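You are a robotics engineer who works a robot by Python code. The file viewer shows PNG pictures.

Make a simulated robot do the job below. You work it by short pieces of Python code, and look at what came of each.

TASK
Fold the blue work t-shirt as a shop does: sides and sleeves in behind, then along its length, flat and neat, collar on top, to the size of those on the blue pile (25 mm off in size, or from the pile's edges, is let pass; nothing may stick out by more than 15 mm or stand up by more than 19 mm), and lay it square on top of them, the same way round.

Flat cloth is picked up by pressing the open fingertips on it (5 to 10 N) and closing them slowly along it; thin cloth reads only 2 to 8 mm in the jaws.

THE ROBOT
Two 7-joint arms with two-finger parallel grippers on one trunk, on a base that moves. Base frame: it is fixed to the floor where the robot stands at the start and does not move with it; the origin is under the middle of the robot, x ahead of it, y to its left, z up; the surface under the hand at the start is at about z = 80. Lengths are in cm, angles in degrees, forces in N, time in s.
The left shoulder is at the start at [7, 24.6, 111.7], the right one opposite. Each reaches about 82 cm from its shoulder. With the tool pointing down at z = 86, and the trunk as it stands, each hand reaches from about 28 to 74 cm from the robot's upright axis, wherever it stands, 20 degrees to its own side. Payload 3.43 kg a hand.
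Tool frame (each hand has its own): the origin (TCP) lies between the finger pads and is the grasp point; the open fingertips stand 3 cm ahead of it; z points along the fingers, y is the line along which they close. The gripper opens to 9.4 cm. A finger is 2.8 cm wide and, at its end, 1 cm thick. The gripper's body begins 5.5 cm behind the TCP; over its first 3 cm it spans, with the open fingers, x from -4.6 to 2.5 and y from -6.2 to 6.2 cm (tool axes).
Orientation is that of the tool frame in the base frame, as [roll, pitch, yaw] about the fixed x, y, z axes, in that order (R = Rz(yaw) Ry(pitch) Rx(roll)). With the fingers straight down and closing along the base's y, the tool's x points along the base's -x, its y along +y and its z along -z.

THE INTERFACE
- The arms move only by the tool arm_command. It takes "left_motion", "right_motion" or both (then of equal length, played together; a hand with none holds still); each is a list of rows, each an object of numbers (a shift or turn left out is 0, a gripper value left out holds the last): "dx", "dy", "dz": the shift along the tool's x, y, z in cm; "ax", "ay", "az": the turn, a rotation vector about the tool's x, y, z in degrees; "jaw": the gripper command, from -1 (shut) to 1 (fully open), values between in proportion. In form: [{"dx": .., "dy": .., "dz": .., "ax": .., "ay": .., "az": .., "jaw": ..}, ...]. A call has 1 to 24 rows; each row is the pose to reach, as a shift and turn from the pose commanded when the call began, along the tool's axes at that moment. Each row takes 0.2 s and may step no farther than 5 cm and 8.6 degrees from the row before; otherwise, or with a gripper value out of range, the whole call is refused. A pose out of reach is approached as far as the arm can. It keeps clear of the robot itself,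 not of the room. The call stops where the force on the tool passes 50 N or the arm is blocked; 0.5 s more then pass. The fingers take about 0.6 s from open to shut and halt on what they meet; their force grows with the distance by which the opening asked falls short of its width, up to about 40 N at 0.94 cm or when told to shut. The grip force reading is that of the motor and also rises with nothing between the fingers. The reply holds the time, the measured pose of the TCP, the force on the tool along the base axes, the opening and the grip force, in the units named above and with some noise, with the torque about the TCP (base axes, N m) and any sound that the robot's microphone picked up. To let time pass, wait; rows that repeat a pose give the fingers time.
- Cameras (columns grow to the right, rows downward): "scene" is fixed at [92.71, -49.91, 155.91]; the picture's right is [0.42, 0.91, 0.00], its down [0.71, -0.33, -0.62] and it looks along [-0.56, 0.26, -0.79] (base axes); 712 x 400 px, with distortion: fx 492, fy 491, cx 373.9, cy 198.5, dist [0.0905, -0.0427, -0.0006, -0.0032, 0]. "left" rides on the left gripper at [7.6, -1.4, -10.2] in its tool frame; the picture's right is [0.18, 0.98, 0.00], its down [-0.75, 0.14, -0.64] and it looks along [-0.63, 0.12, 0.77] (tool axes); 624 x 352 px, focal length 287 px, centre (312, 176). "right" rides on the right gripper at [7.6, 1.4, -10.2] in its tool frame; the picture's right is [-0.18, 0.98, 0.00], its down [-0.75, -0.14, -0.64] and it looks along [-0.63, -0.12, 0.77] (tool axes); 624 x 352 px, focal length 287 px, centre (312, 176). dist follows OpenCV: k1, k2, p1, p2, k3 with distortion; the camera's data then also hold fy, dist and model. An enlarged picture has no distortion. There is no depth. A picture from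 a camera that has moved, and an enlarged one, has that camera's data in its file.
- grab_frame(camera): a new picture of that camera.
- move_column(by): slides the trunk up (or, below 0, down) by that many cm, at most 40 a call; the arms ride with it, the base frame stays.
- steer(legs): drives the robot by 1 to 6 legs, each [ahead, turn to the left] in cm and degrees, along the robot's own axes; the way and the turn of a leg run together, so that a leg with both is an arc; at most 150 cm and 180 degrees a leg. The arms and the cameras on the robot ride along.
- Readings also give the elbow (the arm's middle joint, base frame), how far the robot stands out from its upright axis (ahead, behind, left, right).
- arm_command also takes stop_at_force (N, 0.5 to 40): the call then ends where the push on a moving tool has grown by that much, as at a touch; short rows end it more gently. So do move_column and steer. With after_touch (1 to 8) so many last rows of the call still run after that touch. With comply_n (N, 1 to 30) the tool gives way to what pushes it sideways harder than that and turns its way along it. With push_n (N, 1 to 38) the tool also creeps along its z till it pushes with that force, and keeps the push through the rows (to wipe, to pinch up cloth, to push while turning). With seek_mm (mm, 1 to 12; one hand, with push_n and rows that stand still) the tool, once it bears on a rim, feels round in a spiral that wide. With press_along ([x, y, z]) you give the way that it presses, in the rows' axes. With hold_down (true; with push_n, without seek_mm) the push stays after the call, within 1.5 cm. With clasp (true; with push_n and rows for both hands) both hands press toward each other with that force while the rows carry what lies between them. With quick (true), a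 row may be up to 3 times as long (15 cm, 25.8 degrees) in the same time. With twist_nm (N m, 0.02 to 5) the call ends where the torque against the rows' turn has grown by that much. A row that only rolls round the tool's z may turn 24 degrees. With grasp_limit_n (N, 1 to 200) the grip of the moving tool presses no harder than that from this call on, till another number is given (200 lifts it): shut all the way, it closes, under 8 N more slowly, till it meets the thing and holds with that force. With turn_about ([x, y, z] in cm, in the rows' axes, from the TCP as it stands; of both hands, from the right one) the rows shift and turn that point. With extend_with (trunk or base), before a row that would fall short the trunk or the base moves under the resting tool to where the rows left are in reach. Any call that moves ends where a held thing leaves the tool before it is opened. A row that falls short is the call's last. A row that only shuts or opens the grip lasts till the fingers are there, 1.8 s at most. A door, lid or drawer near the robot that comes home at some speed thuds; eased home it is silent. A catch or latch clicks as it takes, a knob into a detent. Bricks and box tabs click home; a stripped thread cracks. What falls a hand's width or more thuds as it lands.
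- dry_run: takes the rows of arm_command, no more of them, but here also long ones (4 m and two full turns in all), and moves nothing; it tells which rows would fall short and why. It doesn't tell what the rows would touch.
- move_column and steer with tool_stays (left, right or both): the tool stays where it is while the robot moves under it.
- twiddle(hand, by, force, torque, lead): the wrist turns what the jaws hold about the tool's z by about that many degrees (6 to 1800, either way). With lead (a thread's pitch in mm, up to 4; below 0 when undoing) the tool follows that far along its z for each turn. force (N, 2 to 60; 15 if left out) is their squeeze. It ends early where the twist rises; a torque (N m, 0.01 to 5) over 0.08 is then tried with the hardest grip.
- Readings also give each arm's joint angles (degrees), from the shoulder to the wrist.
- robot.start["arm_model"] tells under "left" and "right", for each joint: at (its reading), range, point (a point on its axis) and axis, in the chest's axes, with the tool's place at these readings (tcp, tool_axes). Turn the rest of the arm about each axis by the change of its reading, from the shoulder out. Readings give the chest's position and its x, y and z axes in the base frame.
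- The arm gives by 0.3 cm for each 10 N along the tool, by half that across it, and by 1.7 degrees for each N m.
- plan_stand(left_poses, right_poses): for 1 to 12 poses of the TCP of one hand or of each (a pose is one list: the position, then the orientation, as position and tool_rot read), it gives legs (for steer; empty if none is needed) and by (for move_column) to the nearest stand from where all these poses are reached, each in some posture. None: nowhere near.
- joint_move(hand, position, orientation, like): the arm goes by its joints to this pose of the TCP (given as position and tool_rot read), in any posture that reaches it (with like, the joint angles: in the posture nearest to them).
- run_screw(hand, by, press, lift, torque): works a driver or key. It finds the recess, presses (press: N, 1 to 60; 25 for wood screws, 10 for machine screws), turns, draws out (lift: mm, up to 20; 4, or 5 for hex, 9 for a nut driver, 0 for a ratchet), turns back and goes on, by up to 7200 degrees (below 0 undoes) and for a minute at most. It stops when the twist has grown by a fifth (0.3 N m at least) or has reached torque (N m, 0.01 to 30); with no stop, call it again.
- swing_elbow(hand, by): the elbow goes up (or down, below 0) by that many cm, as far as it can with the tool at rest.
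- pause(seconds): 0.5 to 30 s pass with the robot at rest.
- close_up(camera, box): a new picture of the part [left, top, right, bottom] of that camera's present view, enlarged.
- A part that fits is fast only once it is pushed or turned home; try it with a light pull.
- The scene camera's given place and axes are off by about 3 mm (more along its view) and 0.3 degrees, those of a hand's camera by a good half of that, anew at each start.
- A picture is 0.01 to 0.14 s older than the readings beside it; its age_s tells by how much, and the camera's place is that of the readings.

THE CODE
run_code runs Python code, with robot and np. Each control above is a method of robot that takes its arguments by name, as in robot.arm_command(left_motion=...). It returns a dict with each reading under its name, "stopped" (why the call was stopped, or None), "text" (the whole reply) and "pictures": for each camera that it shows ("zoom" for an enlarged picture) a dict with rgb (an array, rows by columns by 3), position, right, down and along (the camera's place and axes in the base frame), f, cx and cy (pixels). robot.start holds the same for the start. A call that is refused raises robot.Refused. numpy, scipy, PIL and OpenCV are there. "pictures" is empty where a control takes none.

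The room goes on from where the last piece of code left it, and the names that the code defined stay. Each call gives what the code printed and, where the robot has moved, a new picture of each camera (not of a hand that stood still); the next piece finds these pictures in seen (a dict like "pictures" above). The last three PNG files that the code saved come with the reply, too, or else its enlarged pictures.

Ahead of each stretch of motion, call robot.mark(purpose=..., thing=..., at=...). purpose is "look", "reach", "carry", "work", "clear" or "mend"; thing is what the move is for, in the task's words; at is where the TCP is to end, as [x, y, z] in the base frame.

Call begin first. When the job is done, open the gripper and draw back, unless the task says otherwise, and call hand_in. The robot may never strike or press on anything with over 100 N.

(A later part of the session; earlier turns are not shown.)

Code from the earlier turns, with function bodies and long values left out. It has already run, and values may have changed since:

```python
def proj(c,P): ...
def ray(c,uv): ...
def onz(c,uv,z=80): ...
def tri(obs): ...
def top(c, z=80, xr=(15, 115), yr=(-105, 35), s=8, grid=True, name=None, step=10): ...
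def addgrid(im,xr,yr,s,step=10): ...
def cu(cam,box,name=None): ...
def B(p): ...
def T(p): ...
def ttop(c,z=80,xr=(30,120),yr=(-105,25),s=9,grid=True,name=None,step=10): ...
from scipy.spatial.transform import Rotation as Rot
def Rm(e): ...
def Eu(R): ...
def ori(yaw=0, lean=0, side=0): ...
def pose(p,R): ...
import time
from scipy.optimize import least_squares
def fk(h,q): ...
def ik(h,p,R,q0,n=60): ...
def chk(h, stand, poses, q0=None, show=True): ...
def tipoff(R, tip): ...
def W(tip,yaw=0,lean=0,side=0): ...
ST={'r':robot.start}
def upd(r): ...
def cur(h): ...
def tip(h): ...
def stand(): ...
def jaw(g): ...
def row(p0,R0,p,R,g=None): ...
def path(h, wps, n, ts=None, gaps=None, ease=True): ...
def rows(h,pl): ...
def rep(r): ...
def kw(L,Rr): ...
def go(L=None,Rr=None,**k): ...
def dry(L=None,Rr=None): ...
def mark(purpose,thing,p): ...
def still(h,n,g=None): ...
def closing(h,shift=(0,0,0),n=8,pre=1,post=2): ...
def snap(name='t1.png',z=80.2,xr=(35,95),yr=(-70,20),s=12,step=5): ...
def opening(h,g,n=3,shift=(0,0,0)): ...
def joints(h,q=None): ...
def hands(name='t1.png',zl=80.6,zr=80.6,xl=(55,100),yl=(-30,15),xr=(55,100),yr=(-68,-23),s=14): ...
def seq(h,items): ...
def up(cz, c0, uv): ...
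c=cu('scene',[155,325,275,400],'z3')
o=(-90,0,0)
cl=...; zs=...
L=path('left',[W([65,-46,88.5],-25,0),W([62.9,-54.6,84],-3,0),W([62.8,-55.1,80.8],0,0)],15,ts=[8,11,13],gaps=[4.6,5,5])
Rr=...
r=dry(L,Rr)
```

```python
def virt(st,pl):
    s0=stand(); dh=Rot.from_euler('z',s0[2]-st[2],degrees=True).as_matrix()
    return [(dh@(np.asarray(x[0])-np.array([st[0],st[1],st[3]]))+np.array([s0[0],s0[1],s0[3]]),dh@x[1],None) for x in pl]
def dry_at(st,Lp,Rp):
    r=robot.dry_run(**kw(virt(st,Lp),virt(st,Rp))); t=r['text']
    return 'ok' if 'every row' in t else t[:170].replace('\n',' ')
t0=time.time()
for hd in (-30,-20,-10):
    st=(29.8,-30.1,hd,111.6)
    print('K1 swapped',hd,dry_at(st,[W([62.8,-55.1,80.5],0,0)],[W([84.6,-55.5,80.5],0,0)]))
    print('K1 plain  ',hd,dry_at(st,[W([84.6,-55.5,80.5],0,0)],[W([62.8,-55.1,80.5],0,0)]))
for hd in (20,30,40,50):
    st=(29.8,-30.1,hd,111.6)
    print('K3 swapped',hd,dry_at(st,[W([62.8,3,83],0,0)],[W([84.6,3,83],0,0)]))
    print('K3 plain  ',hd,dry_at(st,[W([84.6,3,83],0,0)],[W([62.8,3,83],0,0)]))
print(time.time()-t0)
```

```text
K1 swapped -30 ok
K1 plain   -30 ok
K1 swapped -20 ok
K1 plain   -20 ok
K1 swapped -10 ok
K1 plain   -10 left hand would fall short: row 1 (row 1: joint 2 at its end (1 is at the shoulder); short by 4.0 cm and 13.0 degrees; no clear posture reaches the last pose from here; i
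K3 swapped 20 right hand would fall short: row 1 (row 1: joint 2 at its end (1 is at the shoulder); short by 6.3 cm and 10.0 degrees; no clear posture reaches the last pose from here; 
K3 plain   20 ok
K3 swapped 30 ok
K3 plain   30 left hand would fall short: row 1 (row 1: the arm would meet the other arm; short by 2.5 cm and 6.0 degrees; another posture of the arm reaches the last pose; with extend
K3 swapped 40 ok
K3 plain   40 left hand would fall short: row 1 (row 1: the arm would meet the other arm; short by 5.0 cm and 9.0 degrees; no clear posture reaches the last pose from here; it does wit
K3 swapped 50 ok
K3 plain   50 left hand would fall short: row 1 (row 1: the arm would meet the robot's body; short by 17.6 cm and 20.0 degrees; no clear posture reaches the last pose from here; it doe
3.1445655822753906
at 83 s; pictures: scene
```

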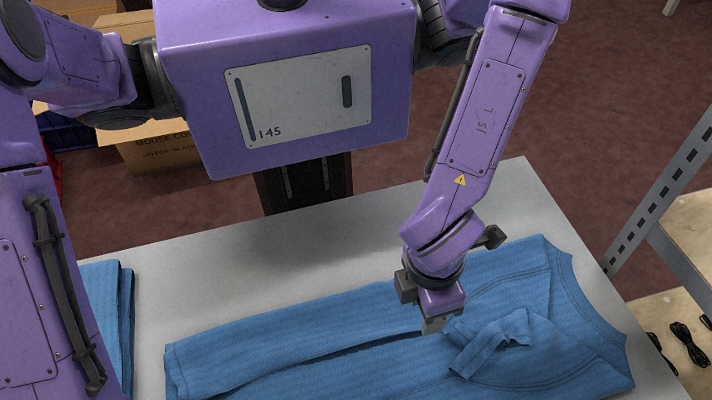

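```python
s0=stand()
for u,ln in [(63.5,-10),(63.5,-15),(64.5,-12),(63.5,-20)]:
    L=path('left',[W([66,-46,88.5],-25,ln*0.7),W([u,-54.6,84],-3,ln),W([u,-55.1,80.9],0,ln)],15,ts=[8,11,13],gaps=[4.6,5,5])
    print(u,ln,robot.dry_run(**kw(L,Rr))['text'][:150])
for hd in (0.3,-12,18,36):
    st=(29.8,-30.1,hd,111.6)
    print('apex',hd,dry_at(st,[W([63,-24,107],0,0)],[W([84.6,-24,107],0,0)]))
for hd in (30,36,42):
    st=(29.8,-30.1,hd,111.6)
    print('end',hd,dry_at(st,[W([63,-24,107],0,0),W([63,-10,99],0,0),W([63,3,83],0,0),W([63,9,82],0,0)],[W([84.6,-24,107],0,0),W([84.6,-10,99],0,0),W([84.6,3,83],0,0),W([84.6,9,82],0,0,12)]))
```

```text
63.5 -10 left hand would fall short: row 11, 12, 13, 14, 15 (row 11: joint 2 at its end (1 is at the shoulder); short by 0.4 cm and 1.0 degrees; no clear postu
63.5 -15 left hand would fall short: row 11, 12, 13, 14, 15 (row 11: joint 2 at its end (1 is at the shoulder); short by 0.8 cm and 1.0 degrees; no clear postu
64.5 -12 left hand would fall short: row 11, 12, 13, 14, 15 (row 11: the arm would meet the robot's body; short by 2.3 cm and 4.0 degrees; no clear posture rea
63.5 -20 left hand would fall short: row 11, 12, 13, 14, 15 (row 11: the arm would meet the robot's body; short by 2.7 cm and 5.0 degrees; no clear posture rea
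apex 0.3 ok
apex -12 right hand would fall short: row 1 (row 1: the arm would meet the robot's body; short by 4.0 cm and 3.0 degrees; no clear posture reaches the last pose from here; with ex
apex 18 ok
apex 36 ok
end 30 right hand would fall short: row 4 (row 4: joint 2 at its end (1 is at the shoulder); short by 5.7 cm and 12.0 degrees; no clear posture reaches the last pose from here; 
end 36 ok
end 42 ok
at 83 s; pictures: scene
```

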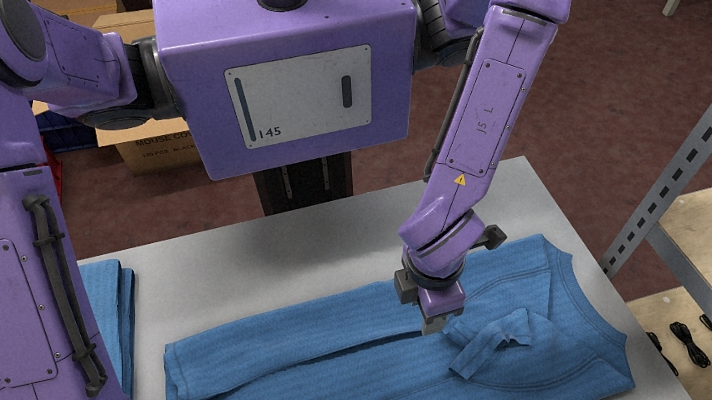

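```python
def pair(pts,un=63,uf=84.6): return [W([un,v,z],0,0) for v,z in pts],[W([uf,v,z],0,0) for v,z in pts]
for hd in (-8,-10,-12):
    st=(29.8,-30.1,hd,111.6)
    print('first half',hd,dry_at(st,*pair([(-55.5,80.4),(-52.7,80.4),(-47,87.5),(-38,96.5),(-29,104)])))
for hd in (33,36,39):
    st=(29.8,-30.1,hd,111.6)
    print('second half',hd,dry_at(st,*pair([(-29,104),(-22,106.5),(-13,102),(-5,93),(2,84),(7,82)])))
```

```text
first half -8 ok
first half -10 ok
first half -12 ok
second half 33 right hand would fall short: row 6 (row 6: the arm is stretched; short by 2.8 cm and 0.0 degrees; no clear posture reaches the last pose from here; it does with the base 
second half 36 right hand would fall short: row 6 (row 6: the arm is stretched; short by 1.2 cm and 0.0 degrees; no clear posture reaches the last pose from here; it does with the base 
second half 39 ok
at 83 s; pictures: scene
```

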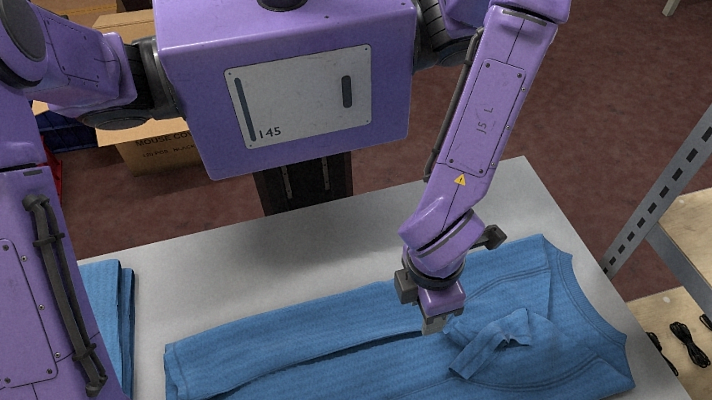

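```python
mark('reach','blue work t-shirt, hem corners',[63,-55.1,83.7])
r=upd(robot.steer(legs=[[0,-10.3]])); rep(r)
L=path('left',[W([65.5,-47,88],-30,0),W([63.1,-54.6,84],-3,0),W([63,-55.1,80.75],0,0)],15,ts=[9,12,14],gaps=[4.6,5,5])
Rr=path('right',[W([83.8,-57,86.5],8,0),W([84.6,-55.5,83.5],0,0),W([84.6,-55.5,80.75],0,0)],15,ts=[9,12,14],gaps=[5,5,5])
r=dry(L,Rr)
if 'every row' in r['text']:
    r=go(L,Rr); print('elbow',T(r['left_elbow']),T(r['right_elbow']))
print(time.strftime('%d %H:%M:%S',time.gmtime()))
```

```text
t 84.9 stopped None stand [ 29.7 -30.2 -10.3 111.5]
left tip [ 72.5  -28.8   89.41] gap 3.64 grip 0.0 F [-0.3, -0.2, 0.1] q [148.7, 4.3, 29.7, 116.3, -16.3, -47.8, -31.2]
right tip [ 76.21 -66.01  88.46] gap 4.5 grip 0.0 F [0.7, -0.5, 0.3] q [142.4, 4.5, -0.3, 98.6, 8.6, -51.4, -30.6]
stops so far: 1
DRY every row is in reach
Traceback (most recent call last):
  File "code53", line 8, in <module>
    r=go(L,Rr); print('elbow',T(r['left_elbow']),T(r['right_elbow']))
  File "code11", line 49, in go
    r=upd(robot.arm_command(**kw(L,Rr),**k)); rep(r); return r
          ~~~~~~~~~~~~~~~~~^^^^^^^^^^^^^^^^
Refused: row 7 steps farther than a row can; nothing moved
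at 85 s; pictures: scene, right, left
```

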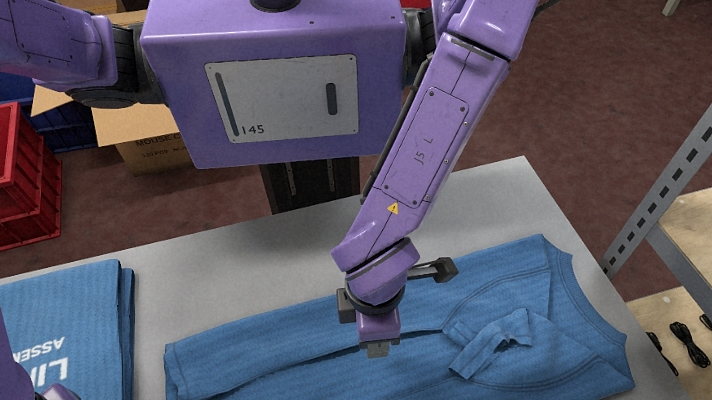

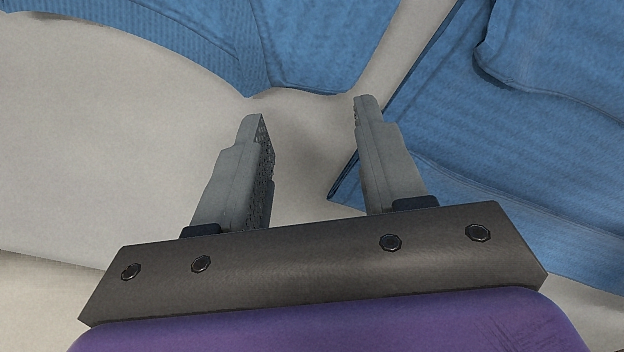

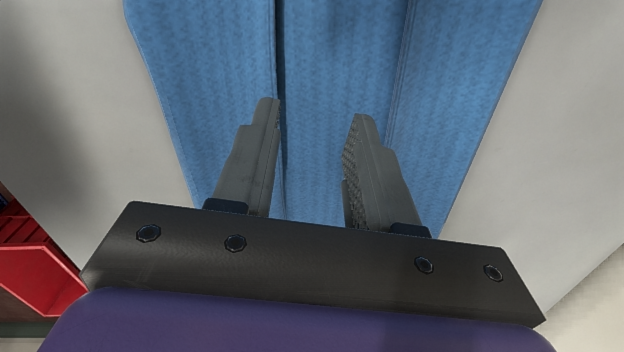

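```python
L=path('left',[W([65.5,-47,88],-30,0),W([63.1,-54.6,84],-3,0),W([63,-55.1,80.75],0,0)],17,ts=[9,12.5,14.5],gaps=[4.6,5,5])
Rr=path('right',[W([83.8,-57,86.5],8,0),W([84.6,-55.5,83.5],0,0),W([84.6,-55.5,80.75],0,0)],17,ts=[9,12.5,14.5],gaps=[5,5,5])
r=dry(L,Rr)
if 'every row' in r['text']:
    r=go(L,Rr); print('elbow',T(r['left_elbow']),T(r['right_elbow']))
```

```text
DRY every row is in reach
t 90.7 stopped None stand [ 29.8 -30.2 -10.3 111.5]
left tip [ 62.98 -55.06  80.8 ] gap 4.84 grip 0.1 F [0.0, 0.5, 1.9] q [102.6, -20.3, 64.1, 74.4, -46.9, -76.8, 118.9]
right tip [ 84.6  -55.49  80.74] gap 5.02 grip 0.1 F [-0.3, 0.4, 1.0] q [121.7, -11.8, 2.2, 75.2, 20.1, -53.9, 11.0]
left joints allow a turn about the tool's z of: [310.0, -20.0] | right joints allow a turn about the tool's z of: [70.0, -230.0] | stops so far: 1
elbow [ 64.24 -24.2  115.9 ] [ 58.53 -54.37 123.8 ]
at 91 s; pictures: scene, right, left
```

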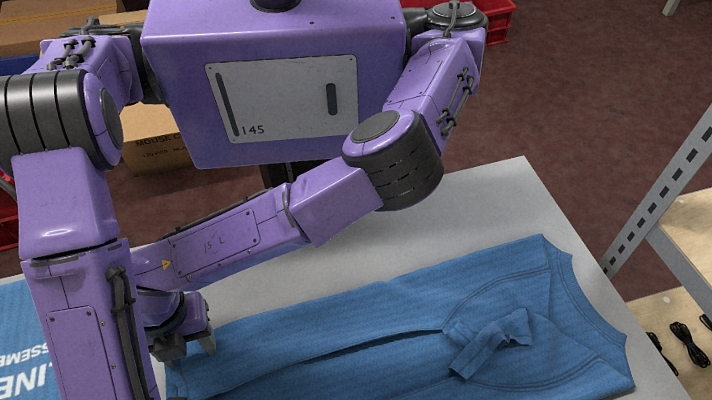

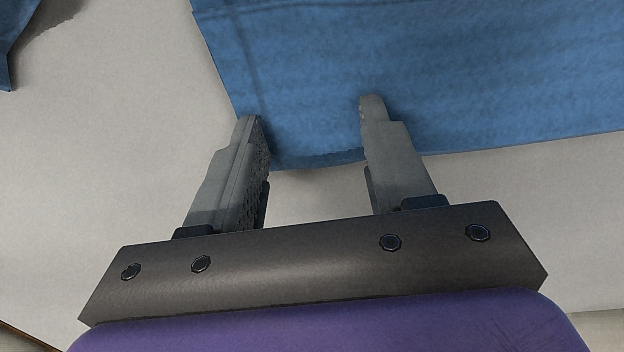

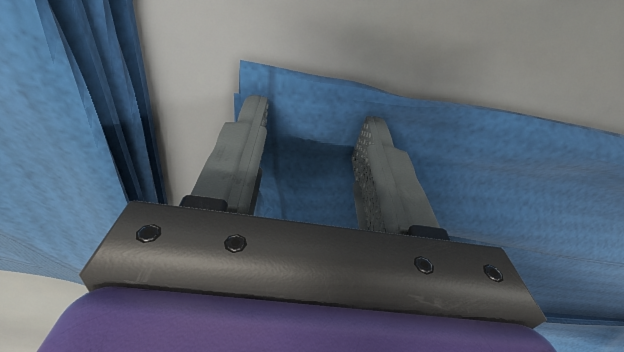

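```python
mark('reach','blue work t-shirt, hem corners',[63,-53,83.5])
r=go(closing('left',(0,2.0,0),n=8,pre=4,post=1),closing('right',(0,2.0,0),n=8,pre=4,post=1),push_n=8)
a=cu('left',[210,30,430,170],'z1'); b=cu('right',[200,40,420,200],'z2')
```

```text
t 93.8 stopped None stand [ 29.6 -30.2 -10.3 111.5]
left tip [ 62.9  -53.14  80.53] gap 0.34 grip 39.9 F [-0.9, -2.2, 8.7] q [104.5, -17.2, 62.9, 80.2, -48.3, -73.6, 119.6]
right tip [ 84.61 -53.55  80.48] gap 0.73 grip 34.8 F [0.0, -2.7, 7.6] q [121.3, -14.1, 2.9, 74.5, 20.4, -53.8, 13.2]
left joints allow a turn about the tool's z of: [310.0, -50.0] | right joints allow a turn about the tool's z of: [50.0, -230.0] | stops so far: 1
at 94 s; pictures: scene, right, left, z1.png, z2.png
```

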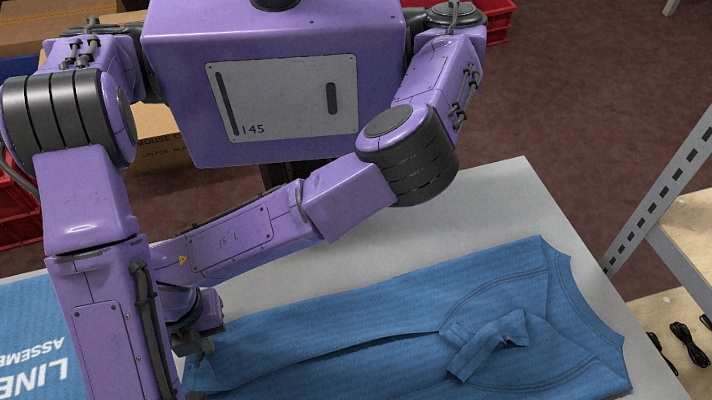

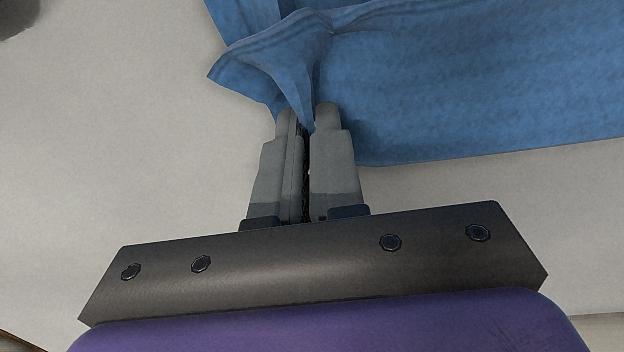

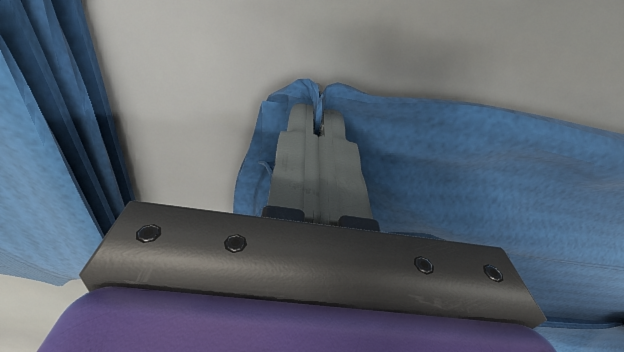

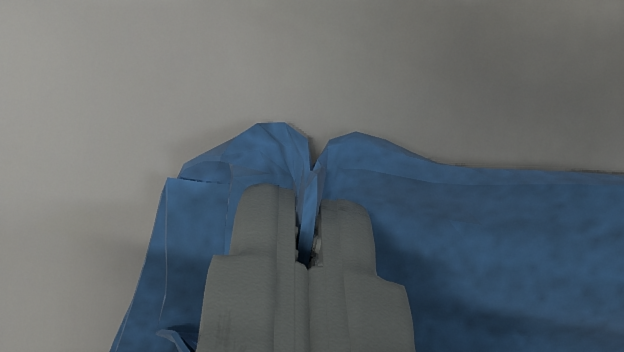

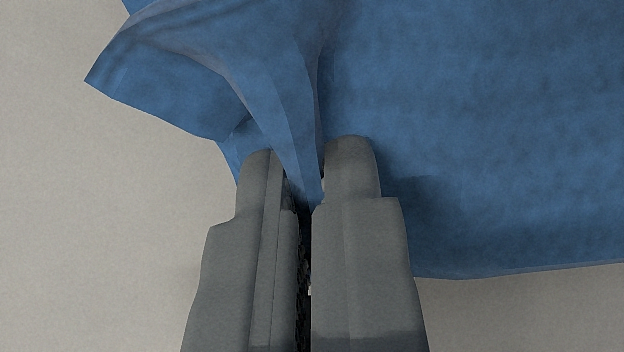

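```python
L=path('left',[W([62.7,-48,86.5],0,0),W([62.4,-39,95.5],0,0),W([62.2,-29,104],0,0)],11,ts=[1,2.5,4])
Rr=path('right',[W([84.6,-48.4,86.5],0,0),W([84.6,-39.4,95.5],0,0),W([84.6,-29.4,104],0,0)],11,ts=[1,2.5,4])
r=dry(L,Rr)
if 'every row' in r['text']:
    mark('work','blue work t-shirt, hem to collar',[62.2,-29,107])
    r=go(L,Rr); print('elbow',T(r['left_elbow']),T(r['right_elbow']))
```

```text
DRY every row is in reach
t 102.6 stopped None stand [ 29.8 -30.2 -10.3 111.5]
left tip [ 62.29 -29.03 103.72] gap 0.34 grip 40.1 F [0.3, -0.4, -0.5] q [138.6, 36.1, 73.2, 126.6, -21.7, -95.9, 120.2]
right tip [ 84.57 -29.41 103.68] gap 0.73 grip 34.5 F [-0.6, -0.2, -0.9] q [118.1, -14.8, 66.1, 43.2, -13.1, -110.4, 77.7]
left joints allow a turn about the tool's z of: [350.0, -80.0] | right joints allow a turn about the tool's z of: [80.0, -280.0] | stops so far: 1
elbow [ 60.59   4.27 129.7 ] [ 58.25 -50.17 123.3 ]
at 103 s; pictures: scene, right, left
```

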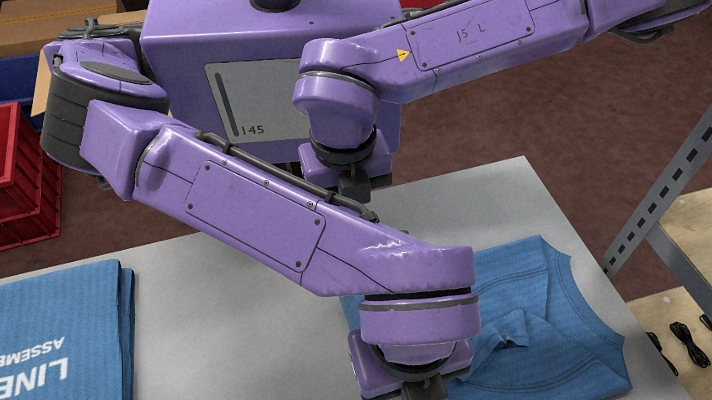

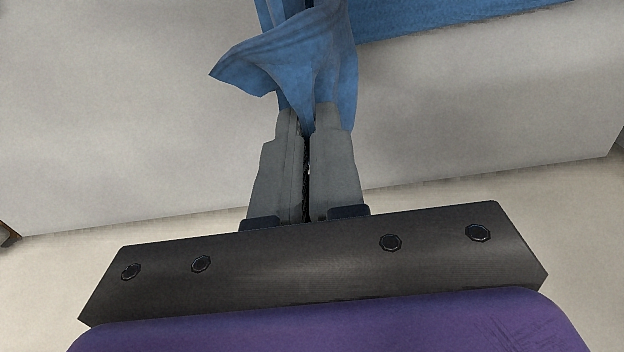

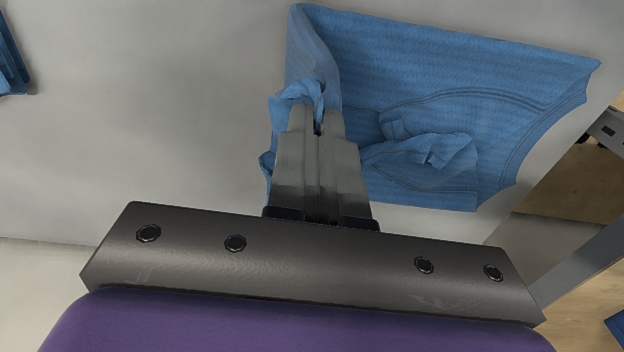

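```python
r=upd(robot.steer(legs=[[0,49.5]],tool_stays='both')); rep(r); print('elbow',T(r['left_elbow']),T(r['right_elbow']))
```

```text
t 111.3 stopped None stand [ 29.8 -30.2  38.8 111.6]
left tip [ 62.37 -29.23 103.66] gap 0.34 grip 39.9 F [0.2, 0.3, -0.1] q [126.3, -16.4, 90.3, 84.4, -22.9, -101.4, 91.2]
right tip [ 84.62 -29.82 103.71] gap 0.73 grip 34.8 F [0.2, 0.0, -0.4] q [161.3, 65.9, 32.5, 112.5, -27.7, -111.9, 109.3]
stops so far: 1
elbow [ 43.62  -1.52 127.5 ] [ 71.95 -60.89 123.4 ]
at 111 s; pictures: scene, right
```

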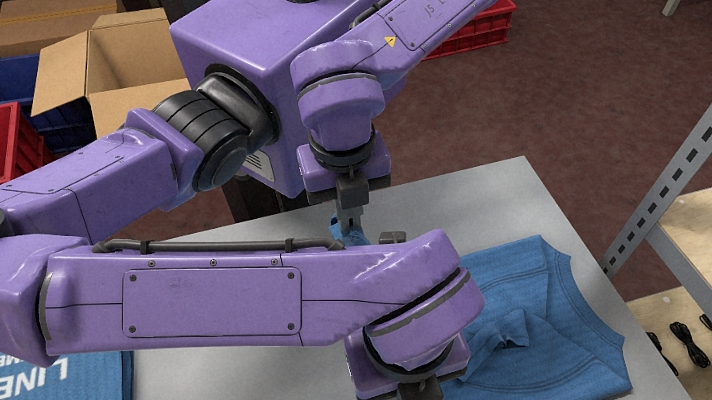

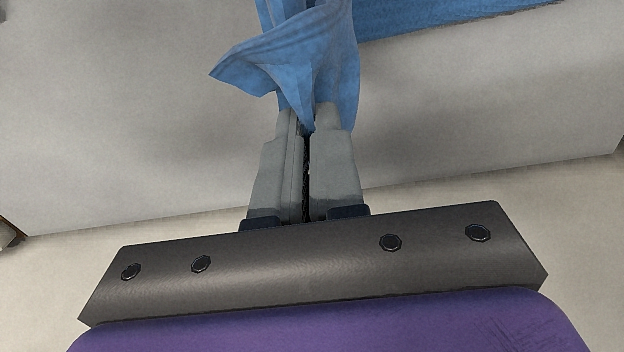

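```python
print(T(onz(seen['scene'],[(569.5,256),(625,338),(540,235),(632,389)],80.4)))
L=path('left',[W([62.1,-22,106],0,0),W([62,-13,101.8],0,0),W([61.9,-5,93],0,0),W([61.8,0,84.8],0,0)],12,ts=[1,2.2,3.6,5])
Rr=path('right',[W([84.6,-22.4,106],0,0),W([84.6,-13.4,101.8],0,0),W([84.6,-5.4,93],0,0),W([84.6,-0.4,84.8],0,0)],12,ts=[1,2.2,3.6,5])
r=dry(L,Rr)
if 'every row' in r['text']:
    mark('work','blue work t-shirt, hem to collar',[61.8,0,87.8])
    r=go(L,Rr); print('elbow',T(r['left_elbow']),T(r['right_elbow']))
    c=snap('t2.png',z=81,xr=(50,95),yr=(-35,20),s=16)
    cl,cr=hands(zl=81,zr=81,xl=(52,97),yl=(-29,16),xr=(52,97),yr=(-29,16))
```

```text
[[64.8   9.92 80.4 ]
 [80.44 10.15 80.4 ]
 [59.33  7.2  80.4 ]
 [87.38  6.45 80.4 ]]
DRY every row is in reach
t 114.4 stopped None stand [ 29.8 -30.2  38.8 111.6]
left tip [61.82  0.04 84.86] gap 0.34 grip 40.1 F [0.2, -0.2, 0.0] q [97.6, 25.9, 74.6, 105.2, -59.5, -91.4, 66.6]
right tip [84.57 -0.45 84.84] gap 0.73 grip 34.9 F [-0.9, -0.1, -0.3] q [106.9, 12.6, 49.9, 63.5, -33.8, -80.0, 99.7]
left joints allow a turn about the tool's z of: [270.0, -160.0] | right joints allow a turn about the tool's z of: [110.0, -290.0] | stops so far: 1
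elbow [ 34.61  18.33 114.4 ] [ 75.11 -30.57 118.1 ]
at 115 s; pictures: scene, right, left, t2.png, t1.png
```

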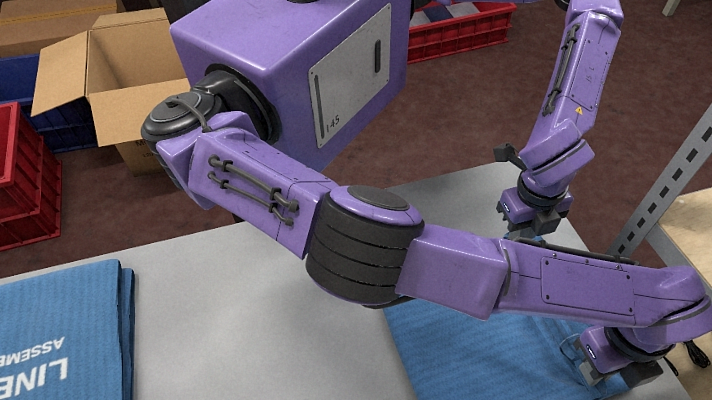

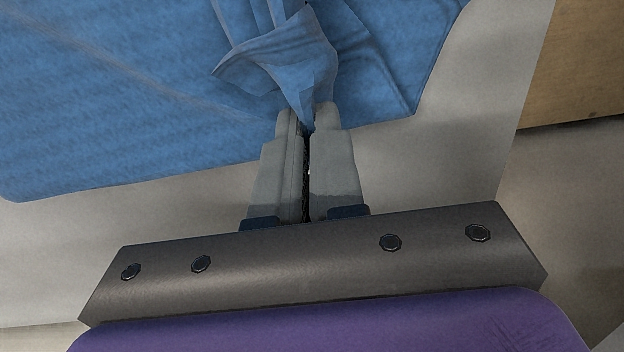

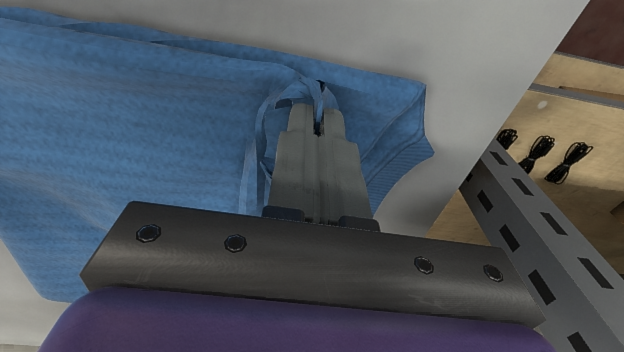

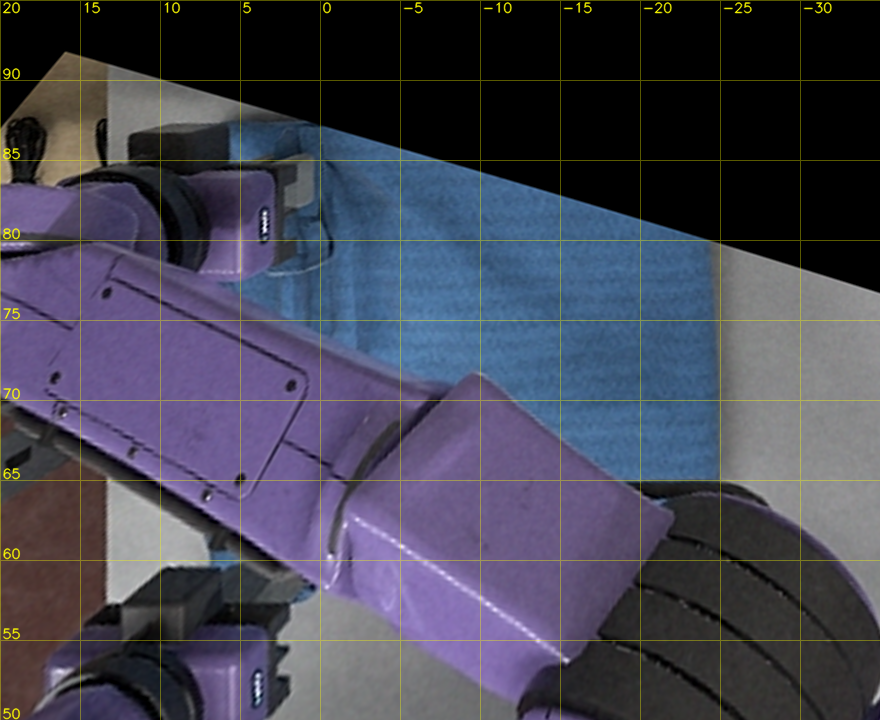

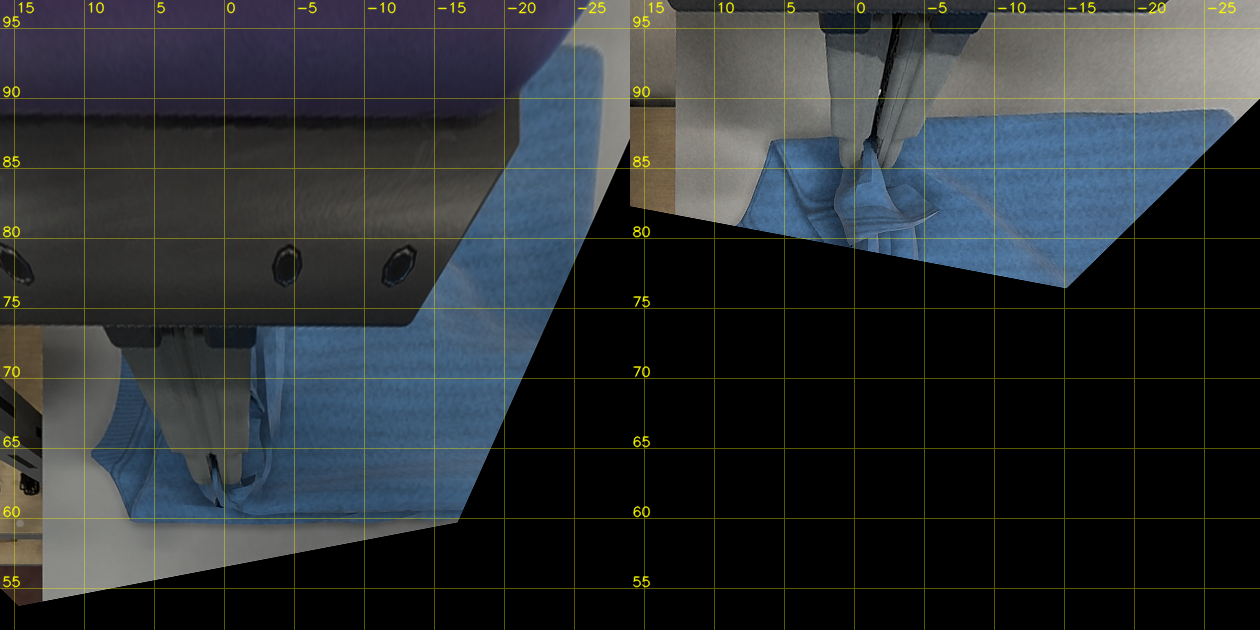

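```python
def brush(u0,u1,dv):
    it=[([u0,0.2+dv,84.0],(0,0,0),0),([u0,-0.2+dv,83.8],(0,0,2),2.5),([u0,-1.0+dv,84.0],(0,0,8),5),([(u0+u1)/2,-1.8+dv,84.2],(0,0,14),6.8)]
    for vf,zf,g in [(-5.6,82.8,6.8),(-4.8,82.5,6.8),(-3.2,82.45,6.6),(-1.4,82.45,6.2),(0.4,82.4,5.7),(2.2,82.3,5.1),(4,82.2,4.4),(5.6,82.05,3.7),(7,81.9,3.0),(8,81.85,2.5),(8.3,82.8,2.5),(8,85.5,2.5),(6.5,88.5,2.5)]:
        s=np.radians(18); e=g/2+0.5
        it.append(([u1,vf+e*np.cos(s),zf+e*np.sin(s)],(0,0,18),g))
    it.append(([u1,5,92],(0,0,15),3.5))
    return it
L=seq('left',brush(61.8,62.8,0)); Rr=seq('right',brush(84.6,83.4,-0.4))
r=dry(L,Rr)
if 'every row' in r['text']:
    mark('work','blue work t-shirt, hem',[62.8,8.7,85.3])
    r=go(L,Rr); print('elbow',T(r['left_elbow']),T(r['right_elbow']))
    cl,cr=hands(zl=81.5,zr=81.5,xl=(52,97),yl=(-29,16),xr=(52,97),yr=(-29,16))
```

```text
DRY every row is in reach
t 119.9 stopped None stand [ 29.8 -30.2  38.8 111.6]
left tip [62.78  4.91 91.97] gap 3.54 grip 0.0 F [-0.2, -0.9, -0.4] q [110.7, 22.5, 71.3, 103.3, -53.0, -102.9, 70.5]
right tip [83.41  4.98 91.97] gap 3.48 grip 0.1 F [0.8, 0.3, 0.6] q [112.7, 15.6, 54.7, 68.4, -36.2, -69.2, 98.0]
left joints allow a turn about the tool's z of: [270.0, -150.0] | right joints allow a turn about the tool's z of: [110.0, -290.0] | stops so far: 1
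elbow [ 34.96  16.56 120.5 ] [ 75.05 -32.29 121.  ]
at 120 s; pictures: scene, right, left, t1.png
```

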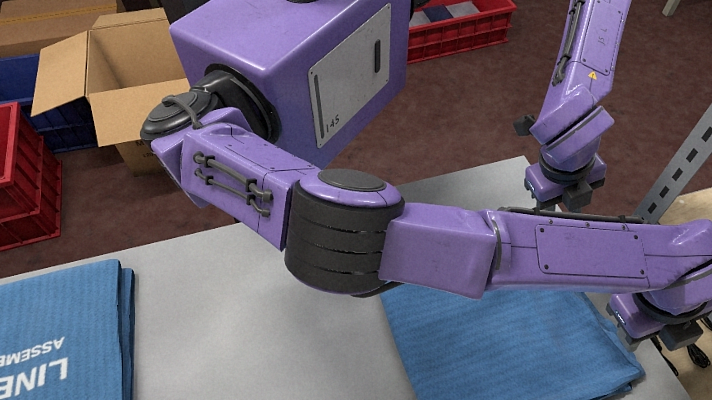

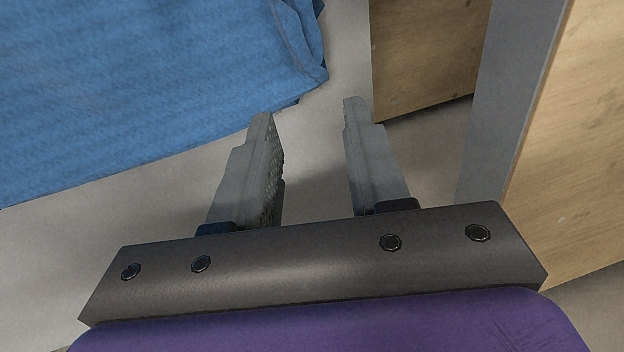

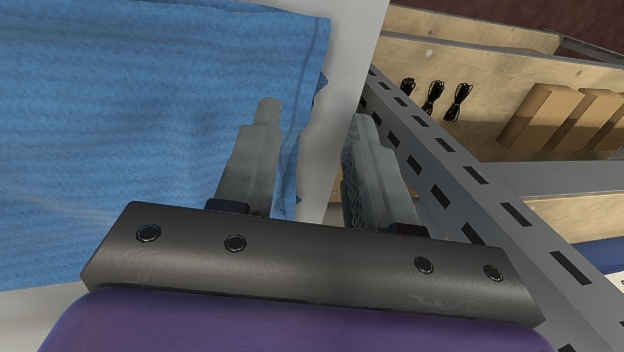

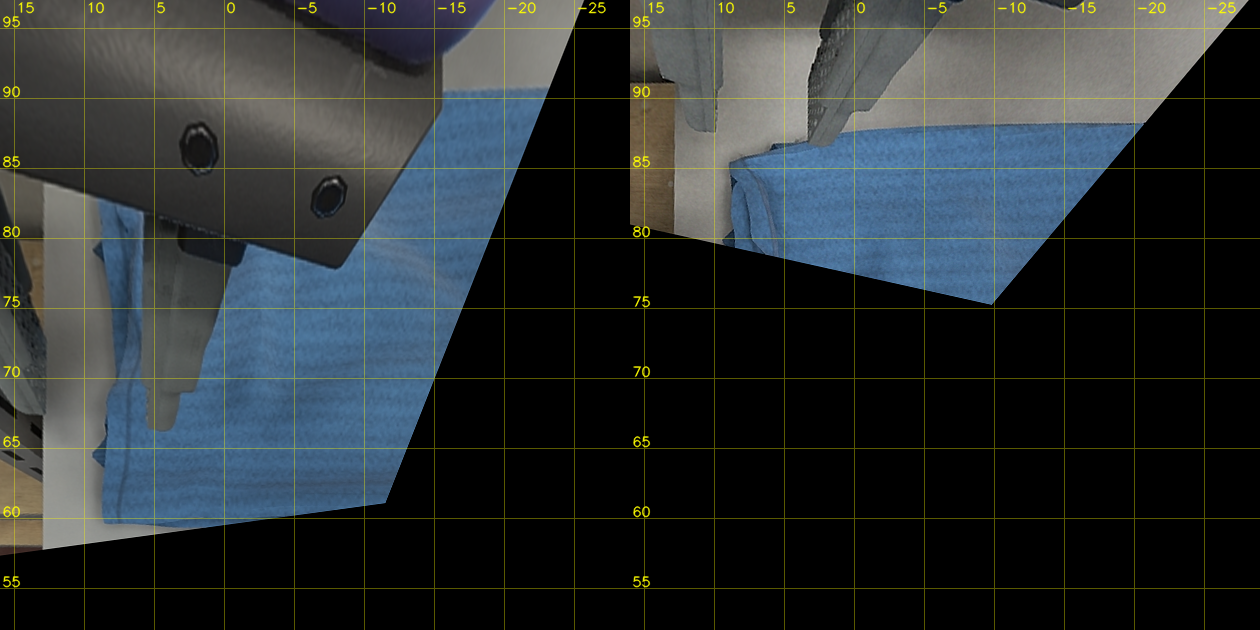

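```python
rep(ST['r'])
zr=cu('right',[200,0,380,130],'z1')
zs=cu('scene',[520,280,660,400],'z2')
c=snap('t2.png',z=81.3,xr=(50,95),yr=(-35,20),s=16)
```

```text
t 119.9 stopped None stand [ 29.8 -30.2  38.8 111.6]
left tip [62.78  4.91 91.97] gap 3.54 grip 0.0 F [-0.2, -0.9, -0.4] q [110.7, 22.5, 71.3, 103.3, -53.0, -102.9, 70.5]
right tip [83.41  4.98 91.97] gap 3.48 grip 0.1 F [0.8, 0.3, 0.6] q [112.7, 15.6, 54.7, 68.4, -36.2, -69.2, 98.0]
left joints allow a turn about the tool's z of: [270.0, -150.0] | right joints allow a turn about the tool's z of: [110.0, -290.0] | stops so far: 1
at 120 s; pictures: z1.png, z2.png, t2.png
```

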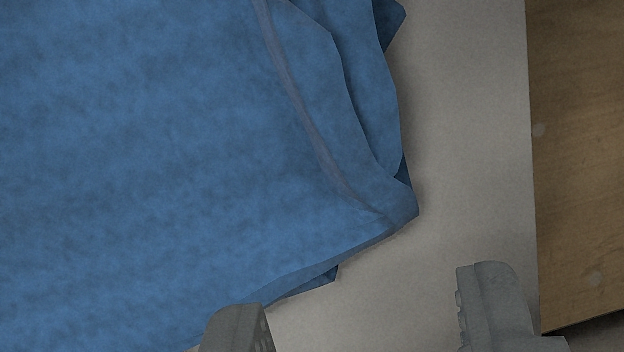

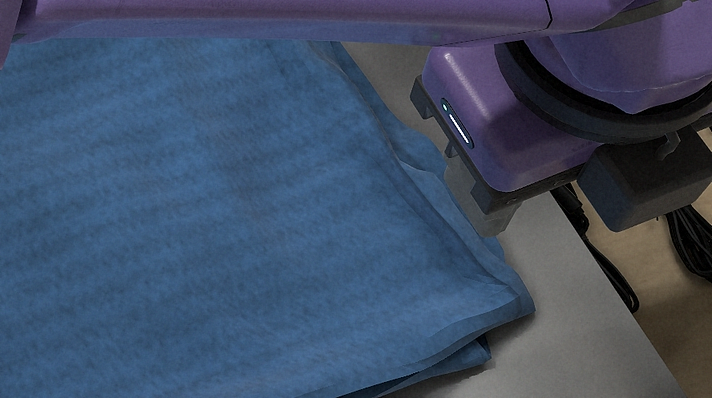

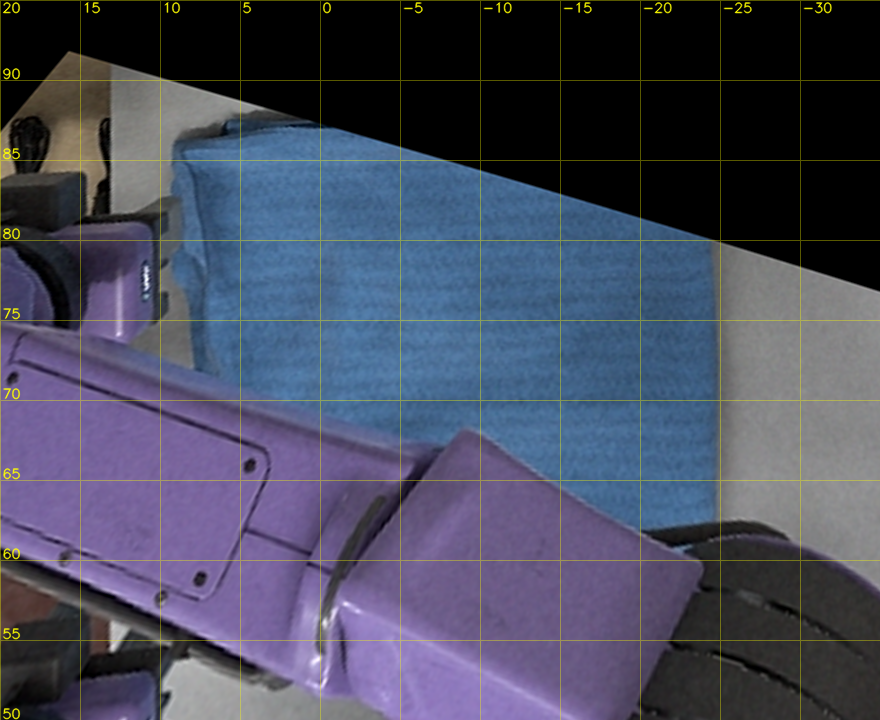

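```python
def dry_at(st,Lp,Rp,n=110):
    r=robot.dry_run(**kw(virt(st,Lp),virt(st,Rp))); t=r['text']
    return 'ok' if 'every row' in t else t[:n].replace('\n',' ').replace('hand would fall short','short').replace('(1 is at the shoulder)','')
Lp=[W([80,-22,96],-90,0),W([84,-23,90],-180,0,10),W([84,-23.5,80.7],-180,0,10),W([84,-21,81],-180,0,10)]
Rp=[W([64,-42,94],0,0),W([63,-26,90],0,0,10),W([63,-23.5,80.7],0,0,10),W([63,-21,81],0,0,10)]
t0=time.time()
for st in [(24,-57,15),(27,-57,15),(30,-57,15),(30,-57,20),(27,-53,10),(30,-53,12),(27,-53,15),(24,-50,8),(24,-50,2),(30,-60,22)]:
    print(st,dry_at(st+(111.6,),Lp,Rp))
print(time.time()-t0)
```

```text
(24, -57, 15) right short: row 4 (row 4: joint 2 at its end ; short by 1.3 cm and 0.0 
(27, -57, 15) right short: row 4 (row 4: joint 2 at its end ; short by 0.9 cm and 0.0 
(30, -57, 15) right short: row 4 (row 4: joint 2 at its end ; short by 0.8 cm and 0.0 
(30, -57, 20) ok
(27, -53, 10) ok
(30, -53, 12) ok
(27, -53, 15) ok
(24, -50, 8) ok
(24, -50, 2) right short: row 4 (row 4: the arm would meet the robot's body; short by 2.1 cm and 0.0 degree
(30, -60, 22) ok
3.323262929916382
at 120 s; pictures: scene
```

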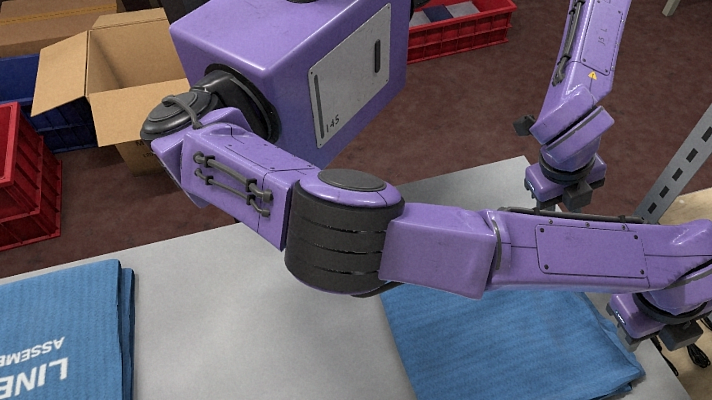

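```python
def PR(c,rot,lean,half=10.6,dl=(0,0,0),dr=(0,0,0)):
    # pair of hands holding the fold; rot 0: fold along u (left hand far); rot 90: fold along v (left hand on the left)
    Rz=Rot.from_euler('z',rot,degrees=True).as_matrix(); out=[]
    for sg,yaw,d in ((1,-180,dl),(-1,0,dr)):
        R=Rz@ori(yaw,0,-lean); t=np.array(c,float)+Rz@(np.array([sg*half,0,0])+np.array(d)); out.append((tipoff(R,t),R))
    return out
def PP(lst,**k):
    a=[PR(*x,**k) for x in lst]; return [x[0] for x in a],[x[1] for x in a]
for P in [(27,-54,15,120),(28,-56,18,120)]:
    print(P,dry_at(P,[W([80,-22,96],-90,0)]+PP([((73.5,-23,90),0,-10),((73.5,-23.5,80.7),0,-10),((73.5,-21,81),0,-10),((73,-23,100),5,0),((71,-32,115),40,10),((70,-42,117),80,25)])[0],
                     [W([64,-42,94],0,0)]+PP([((73.5,-23,90),0,-10),((73.5,-23.5,80.7),0,-10),((73.5,-21,81),0,-10),((73,-23,100),5,0),((71,-32,115),40,10),((70,-42,117),80,25)])[1]))
lay=[((56,-62,117),50,25),((72,-74,117),82,35),((81,-77.7,116.5),90,40),((81,-77.7,111.8),90,40),((68,-77.7,104),90,35),((58,-77.7,95),90,30),((50,-77.7,88),90,25),((46.5,-77.7,85.5),90,22),((41,-77.7,85),90,10)]
for Q in [(10,-55,-10,120),(10,-55,-16,120),(7,-55,-14,120),(12,-57,-12,120),(8,-58,-10,120)]:
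    print(Q,dry_at(Q,*PP(lay),n=130))
```

```text
(27, -54, 15, 120) ok
(28, -56, 18, 120) right short: row 5 (row 5: the arm would meet the other arm; short by 0.4 cm and 0.0 degrees; 
(10, -55, -10, 120) ok
(10, -55, -16, 120) ok
(7, -55, -14, 120) ok
(12, -57, -12, 120) ok
(8, -58, -10, 120) ok
at 120 s; pictures: scene
```

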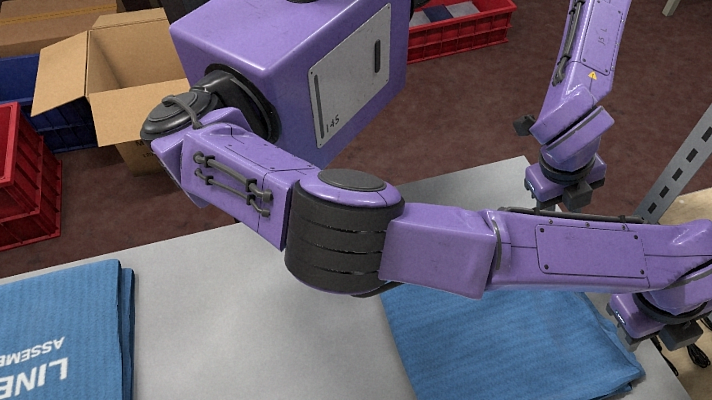

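```python
def simlegs(s,legs):
    u,v,h=s[:3]
    for d,a in legs:
        ch=d if abs(a)<1e-6 else d*np.sin(np.radians(a)/2)/(np.radians(a)/2)
        u+=ch*np.cos(np.radians(h+a/2)); v+=ch*np.sin(np.radians(h+a/2)); h+=a
    return np.array([u,v,h])
s0=stand(); goal=np.array([27,-53.5,13.5])
f=lambda x:[[x[0],20],[0,x[1]],[x[2],goal[2]-s0[2]-20-x[1]]]
sol=least_squares(lambda x:np.r_[simlegs(s0,f(x))[:2]-goal[:2],0.2*(f(x)[2][1]-30)],[-30,-80,15]); legs=[[round(float(a),1) for a in l] for l in f(sol.x)]
print(legs,simlegs(s0,legs))
mark('reach','folded blue work t-shirt, fold end',[84,-23.5,83.7])
r=upd(robot.move_column(by=8.4)); rep(r)
r=upd(robot.steer(legs=legs)); rep(r)
c=snap('t2.png',z=81.3,xr=(50,95),yr=(-35,20),s=16)
```

```text
[[-30.5, 20.0], [0.0, -75.3], [17.4, 30.0]] [ 26.96 -53.49  13.5 ]
t 121.5 stopped None stand [ 29.8 -30.1  38.8 120. ]
left tip [ 62.88   5.03 100.26] gap 3.54 grip 0.1 F [-0.5, -0.6, -0.2] q [110.0, 22.6, 71.7, 103.1, -53.3, -103.4, 70.6]
right tip [ 83.48   5.09 100.23] gap 3.48 grip 0.0 F [0.5, -0.7, 1.2] q [111.9, 15.9, 55.9, 68.1, -37.3, -69.8, 98.5]
stops so far: 1
t 128.8 stopped None stand [ 26.1 -54.5  12.4 120. ]
left tip [ 71.32 -37.7  100.27] gap 3.54 grip 0.0 F [-0.6, -0.5, 0.3] q [110.4, 22.6, 71.4, 103.2, -53.2, -103.0, 70.5]
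right tip [ 89.84 -46.8  100.29] gap 3.48 grip 0.0 F [0.1, -0.7, 0.9] q [112.1, 15.7, 55.6, 67.8, -36.5, -70.0, 98.2]
stops so far: 1
at 129 s; pictures: scene, right, left, t2.png
```

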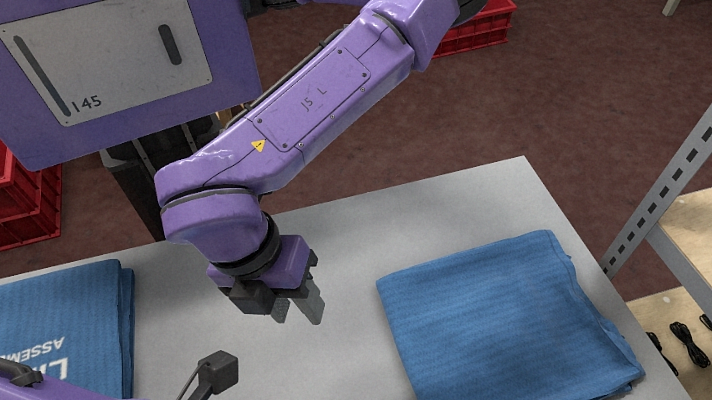

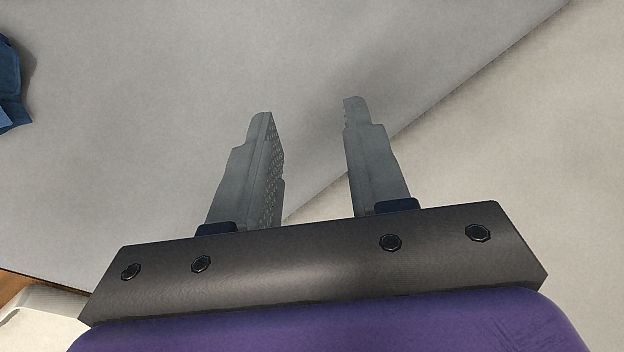

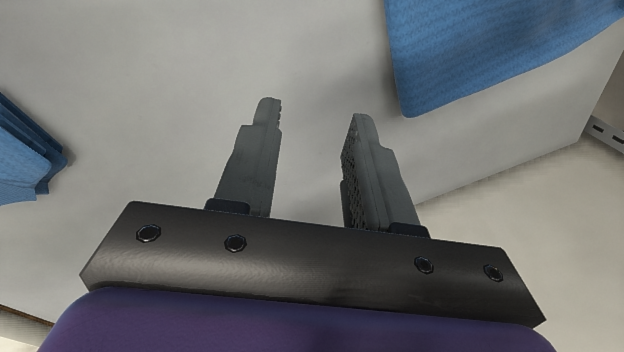

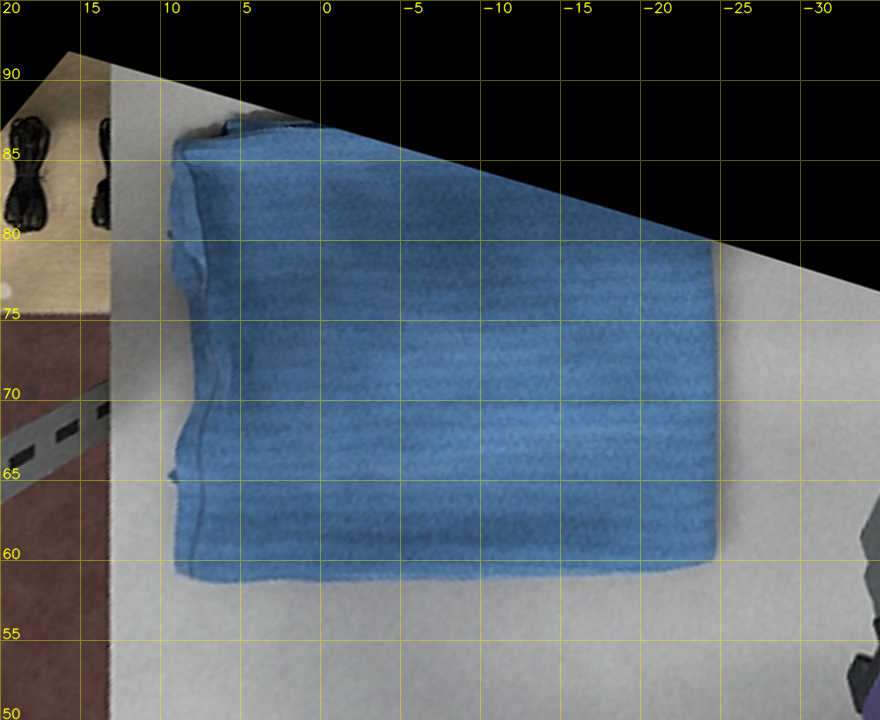

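```python
e=PR((73.8,-22.9,84),0,-7,half=10.5)
L=path('left',[W([78,-27,98],-85,0,8),W([83.5,-23,91],-150,0,7),e[0]],24,ts=[8,16,20],gaps=[4.5,5,5])
Rr=path('right',[W([76,-52,98],-18,0,10),W([64.5,-40,93],-6,0,8),W([63.3,-26,87.5],0,0,7),e[1]],24,ts=[6,12,17,20],gaps=[4,4.5,5,5])
r=dry(L,Rr)
if 'every row' in r['text']:
    mark('reach','folded blue work t-shirt, fold end',[84.3,-23.3,87])
    r=go(L,Rr); print('elbow',T(r['left_elbow']),T(r['right_elbow']))
    cl,cr=hands(zl=81.2,zr=81.2,xl=(70,92),yl=(-34,-10),xr=(55,77),yr=(-34,-10),s=26)
```

```text
DRY right hand would fall short: row 24 (row 24: the arm would meet the robot's body; short by 0.9 cm and 0.0 degrees; no clear posture reaches the last pose from here; it does with the base 10.0 cm ahead and 0.0 to the left; it does with the tool turned by [18.0, -24.0, -3.0] degrees about the base axes; with extend_with the robot looks for a place from which the rows are in reach)
at 129 s; pictures: scene
```

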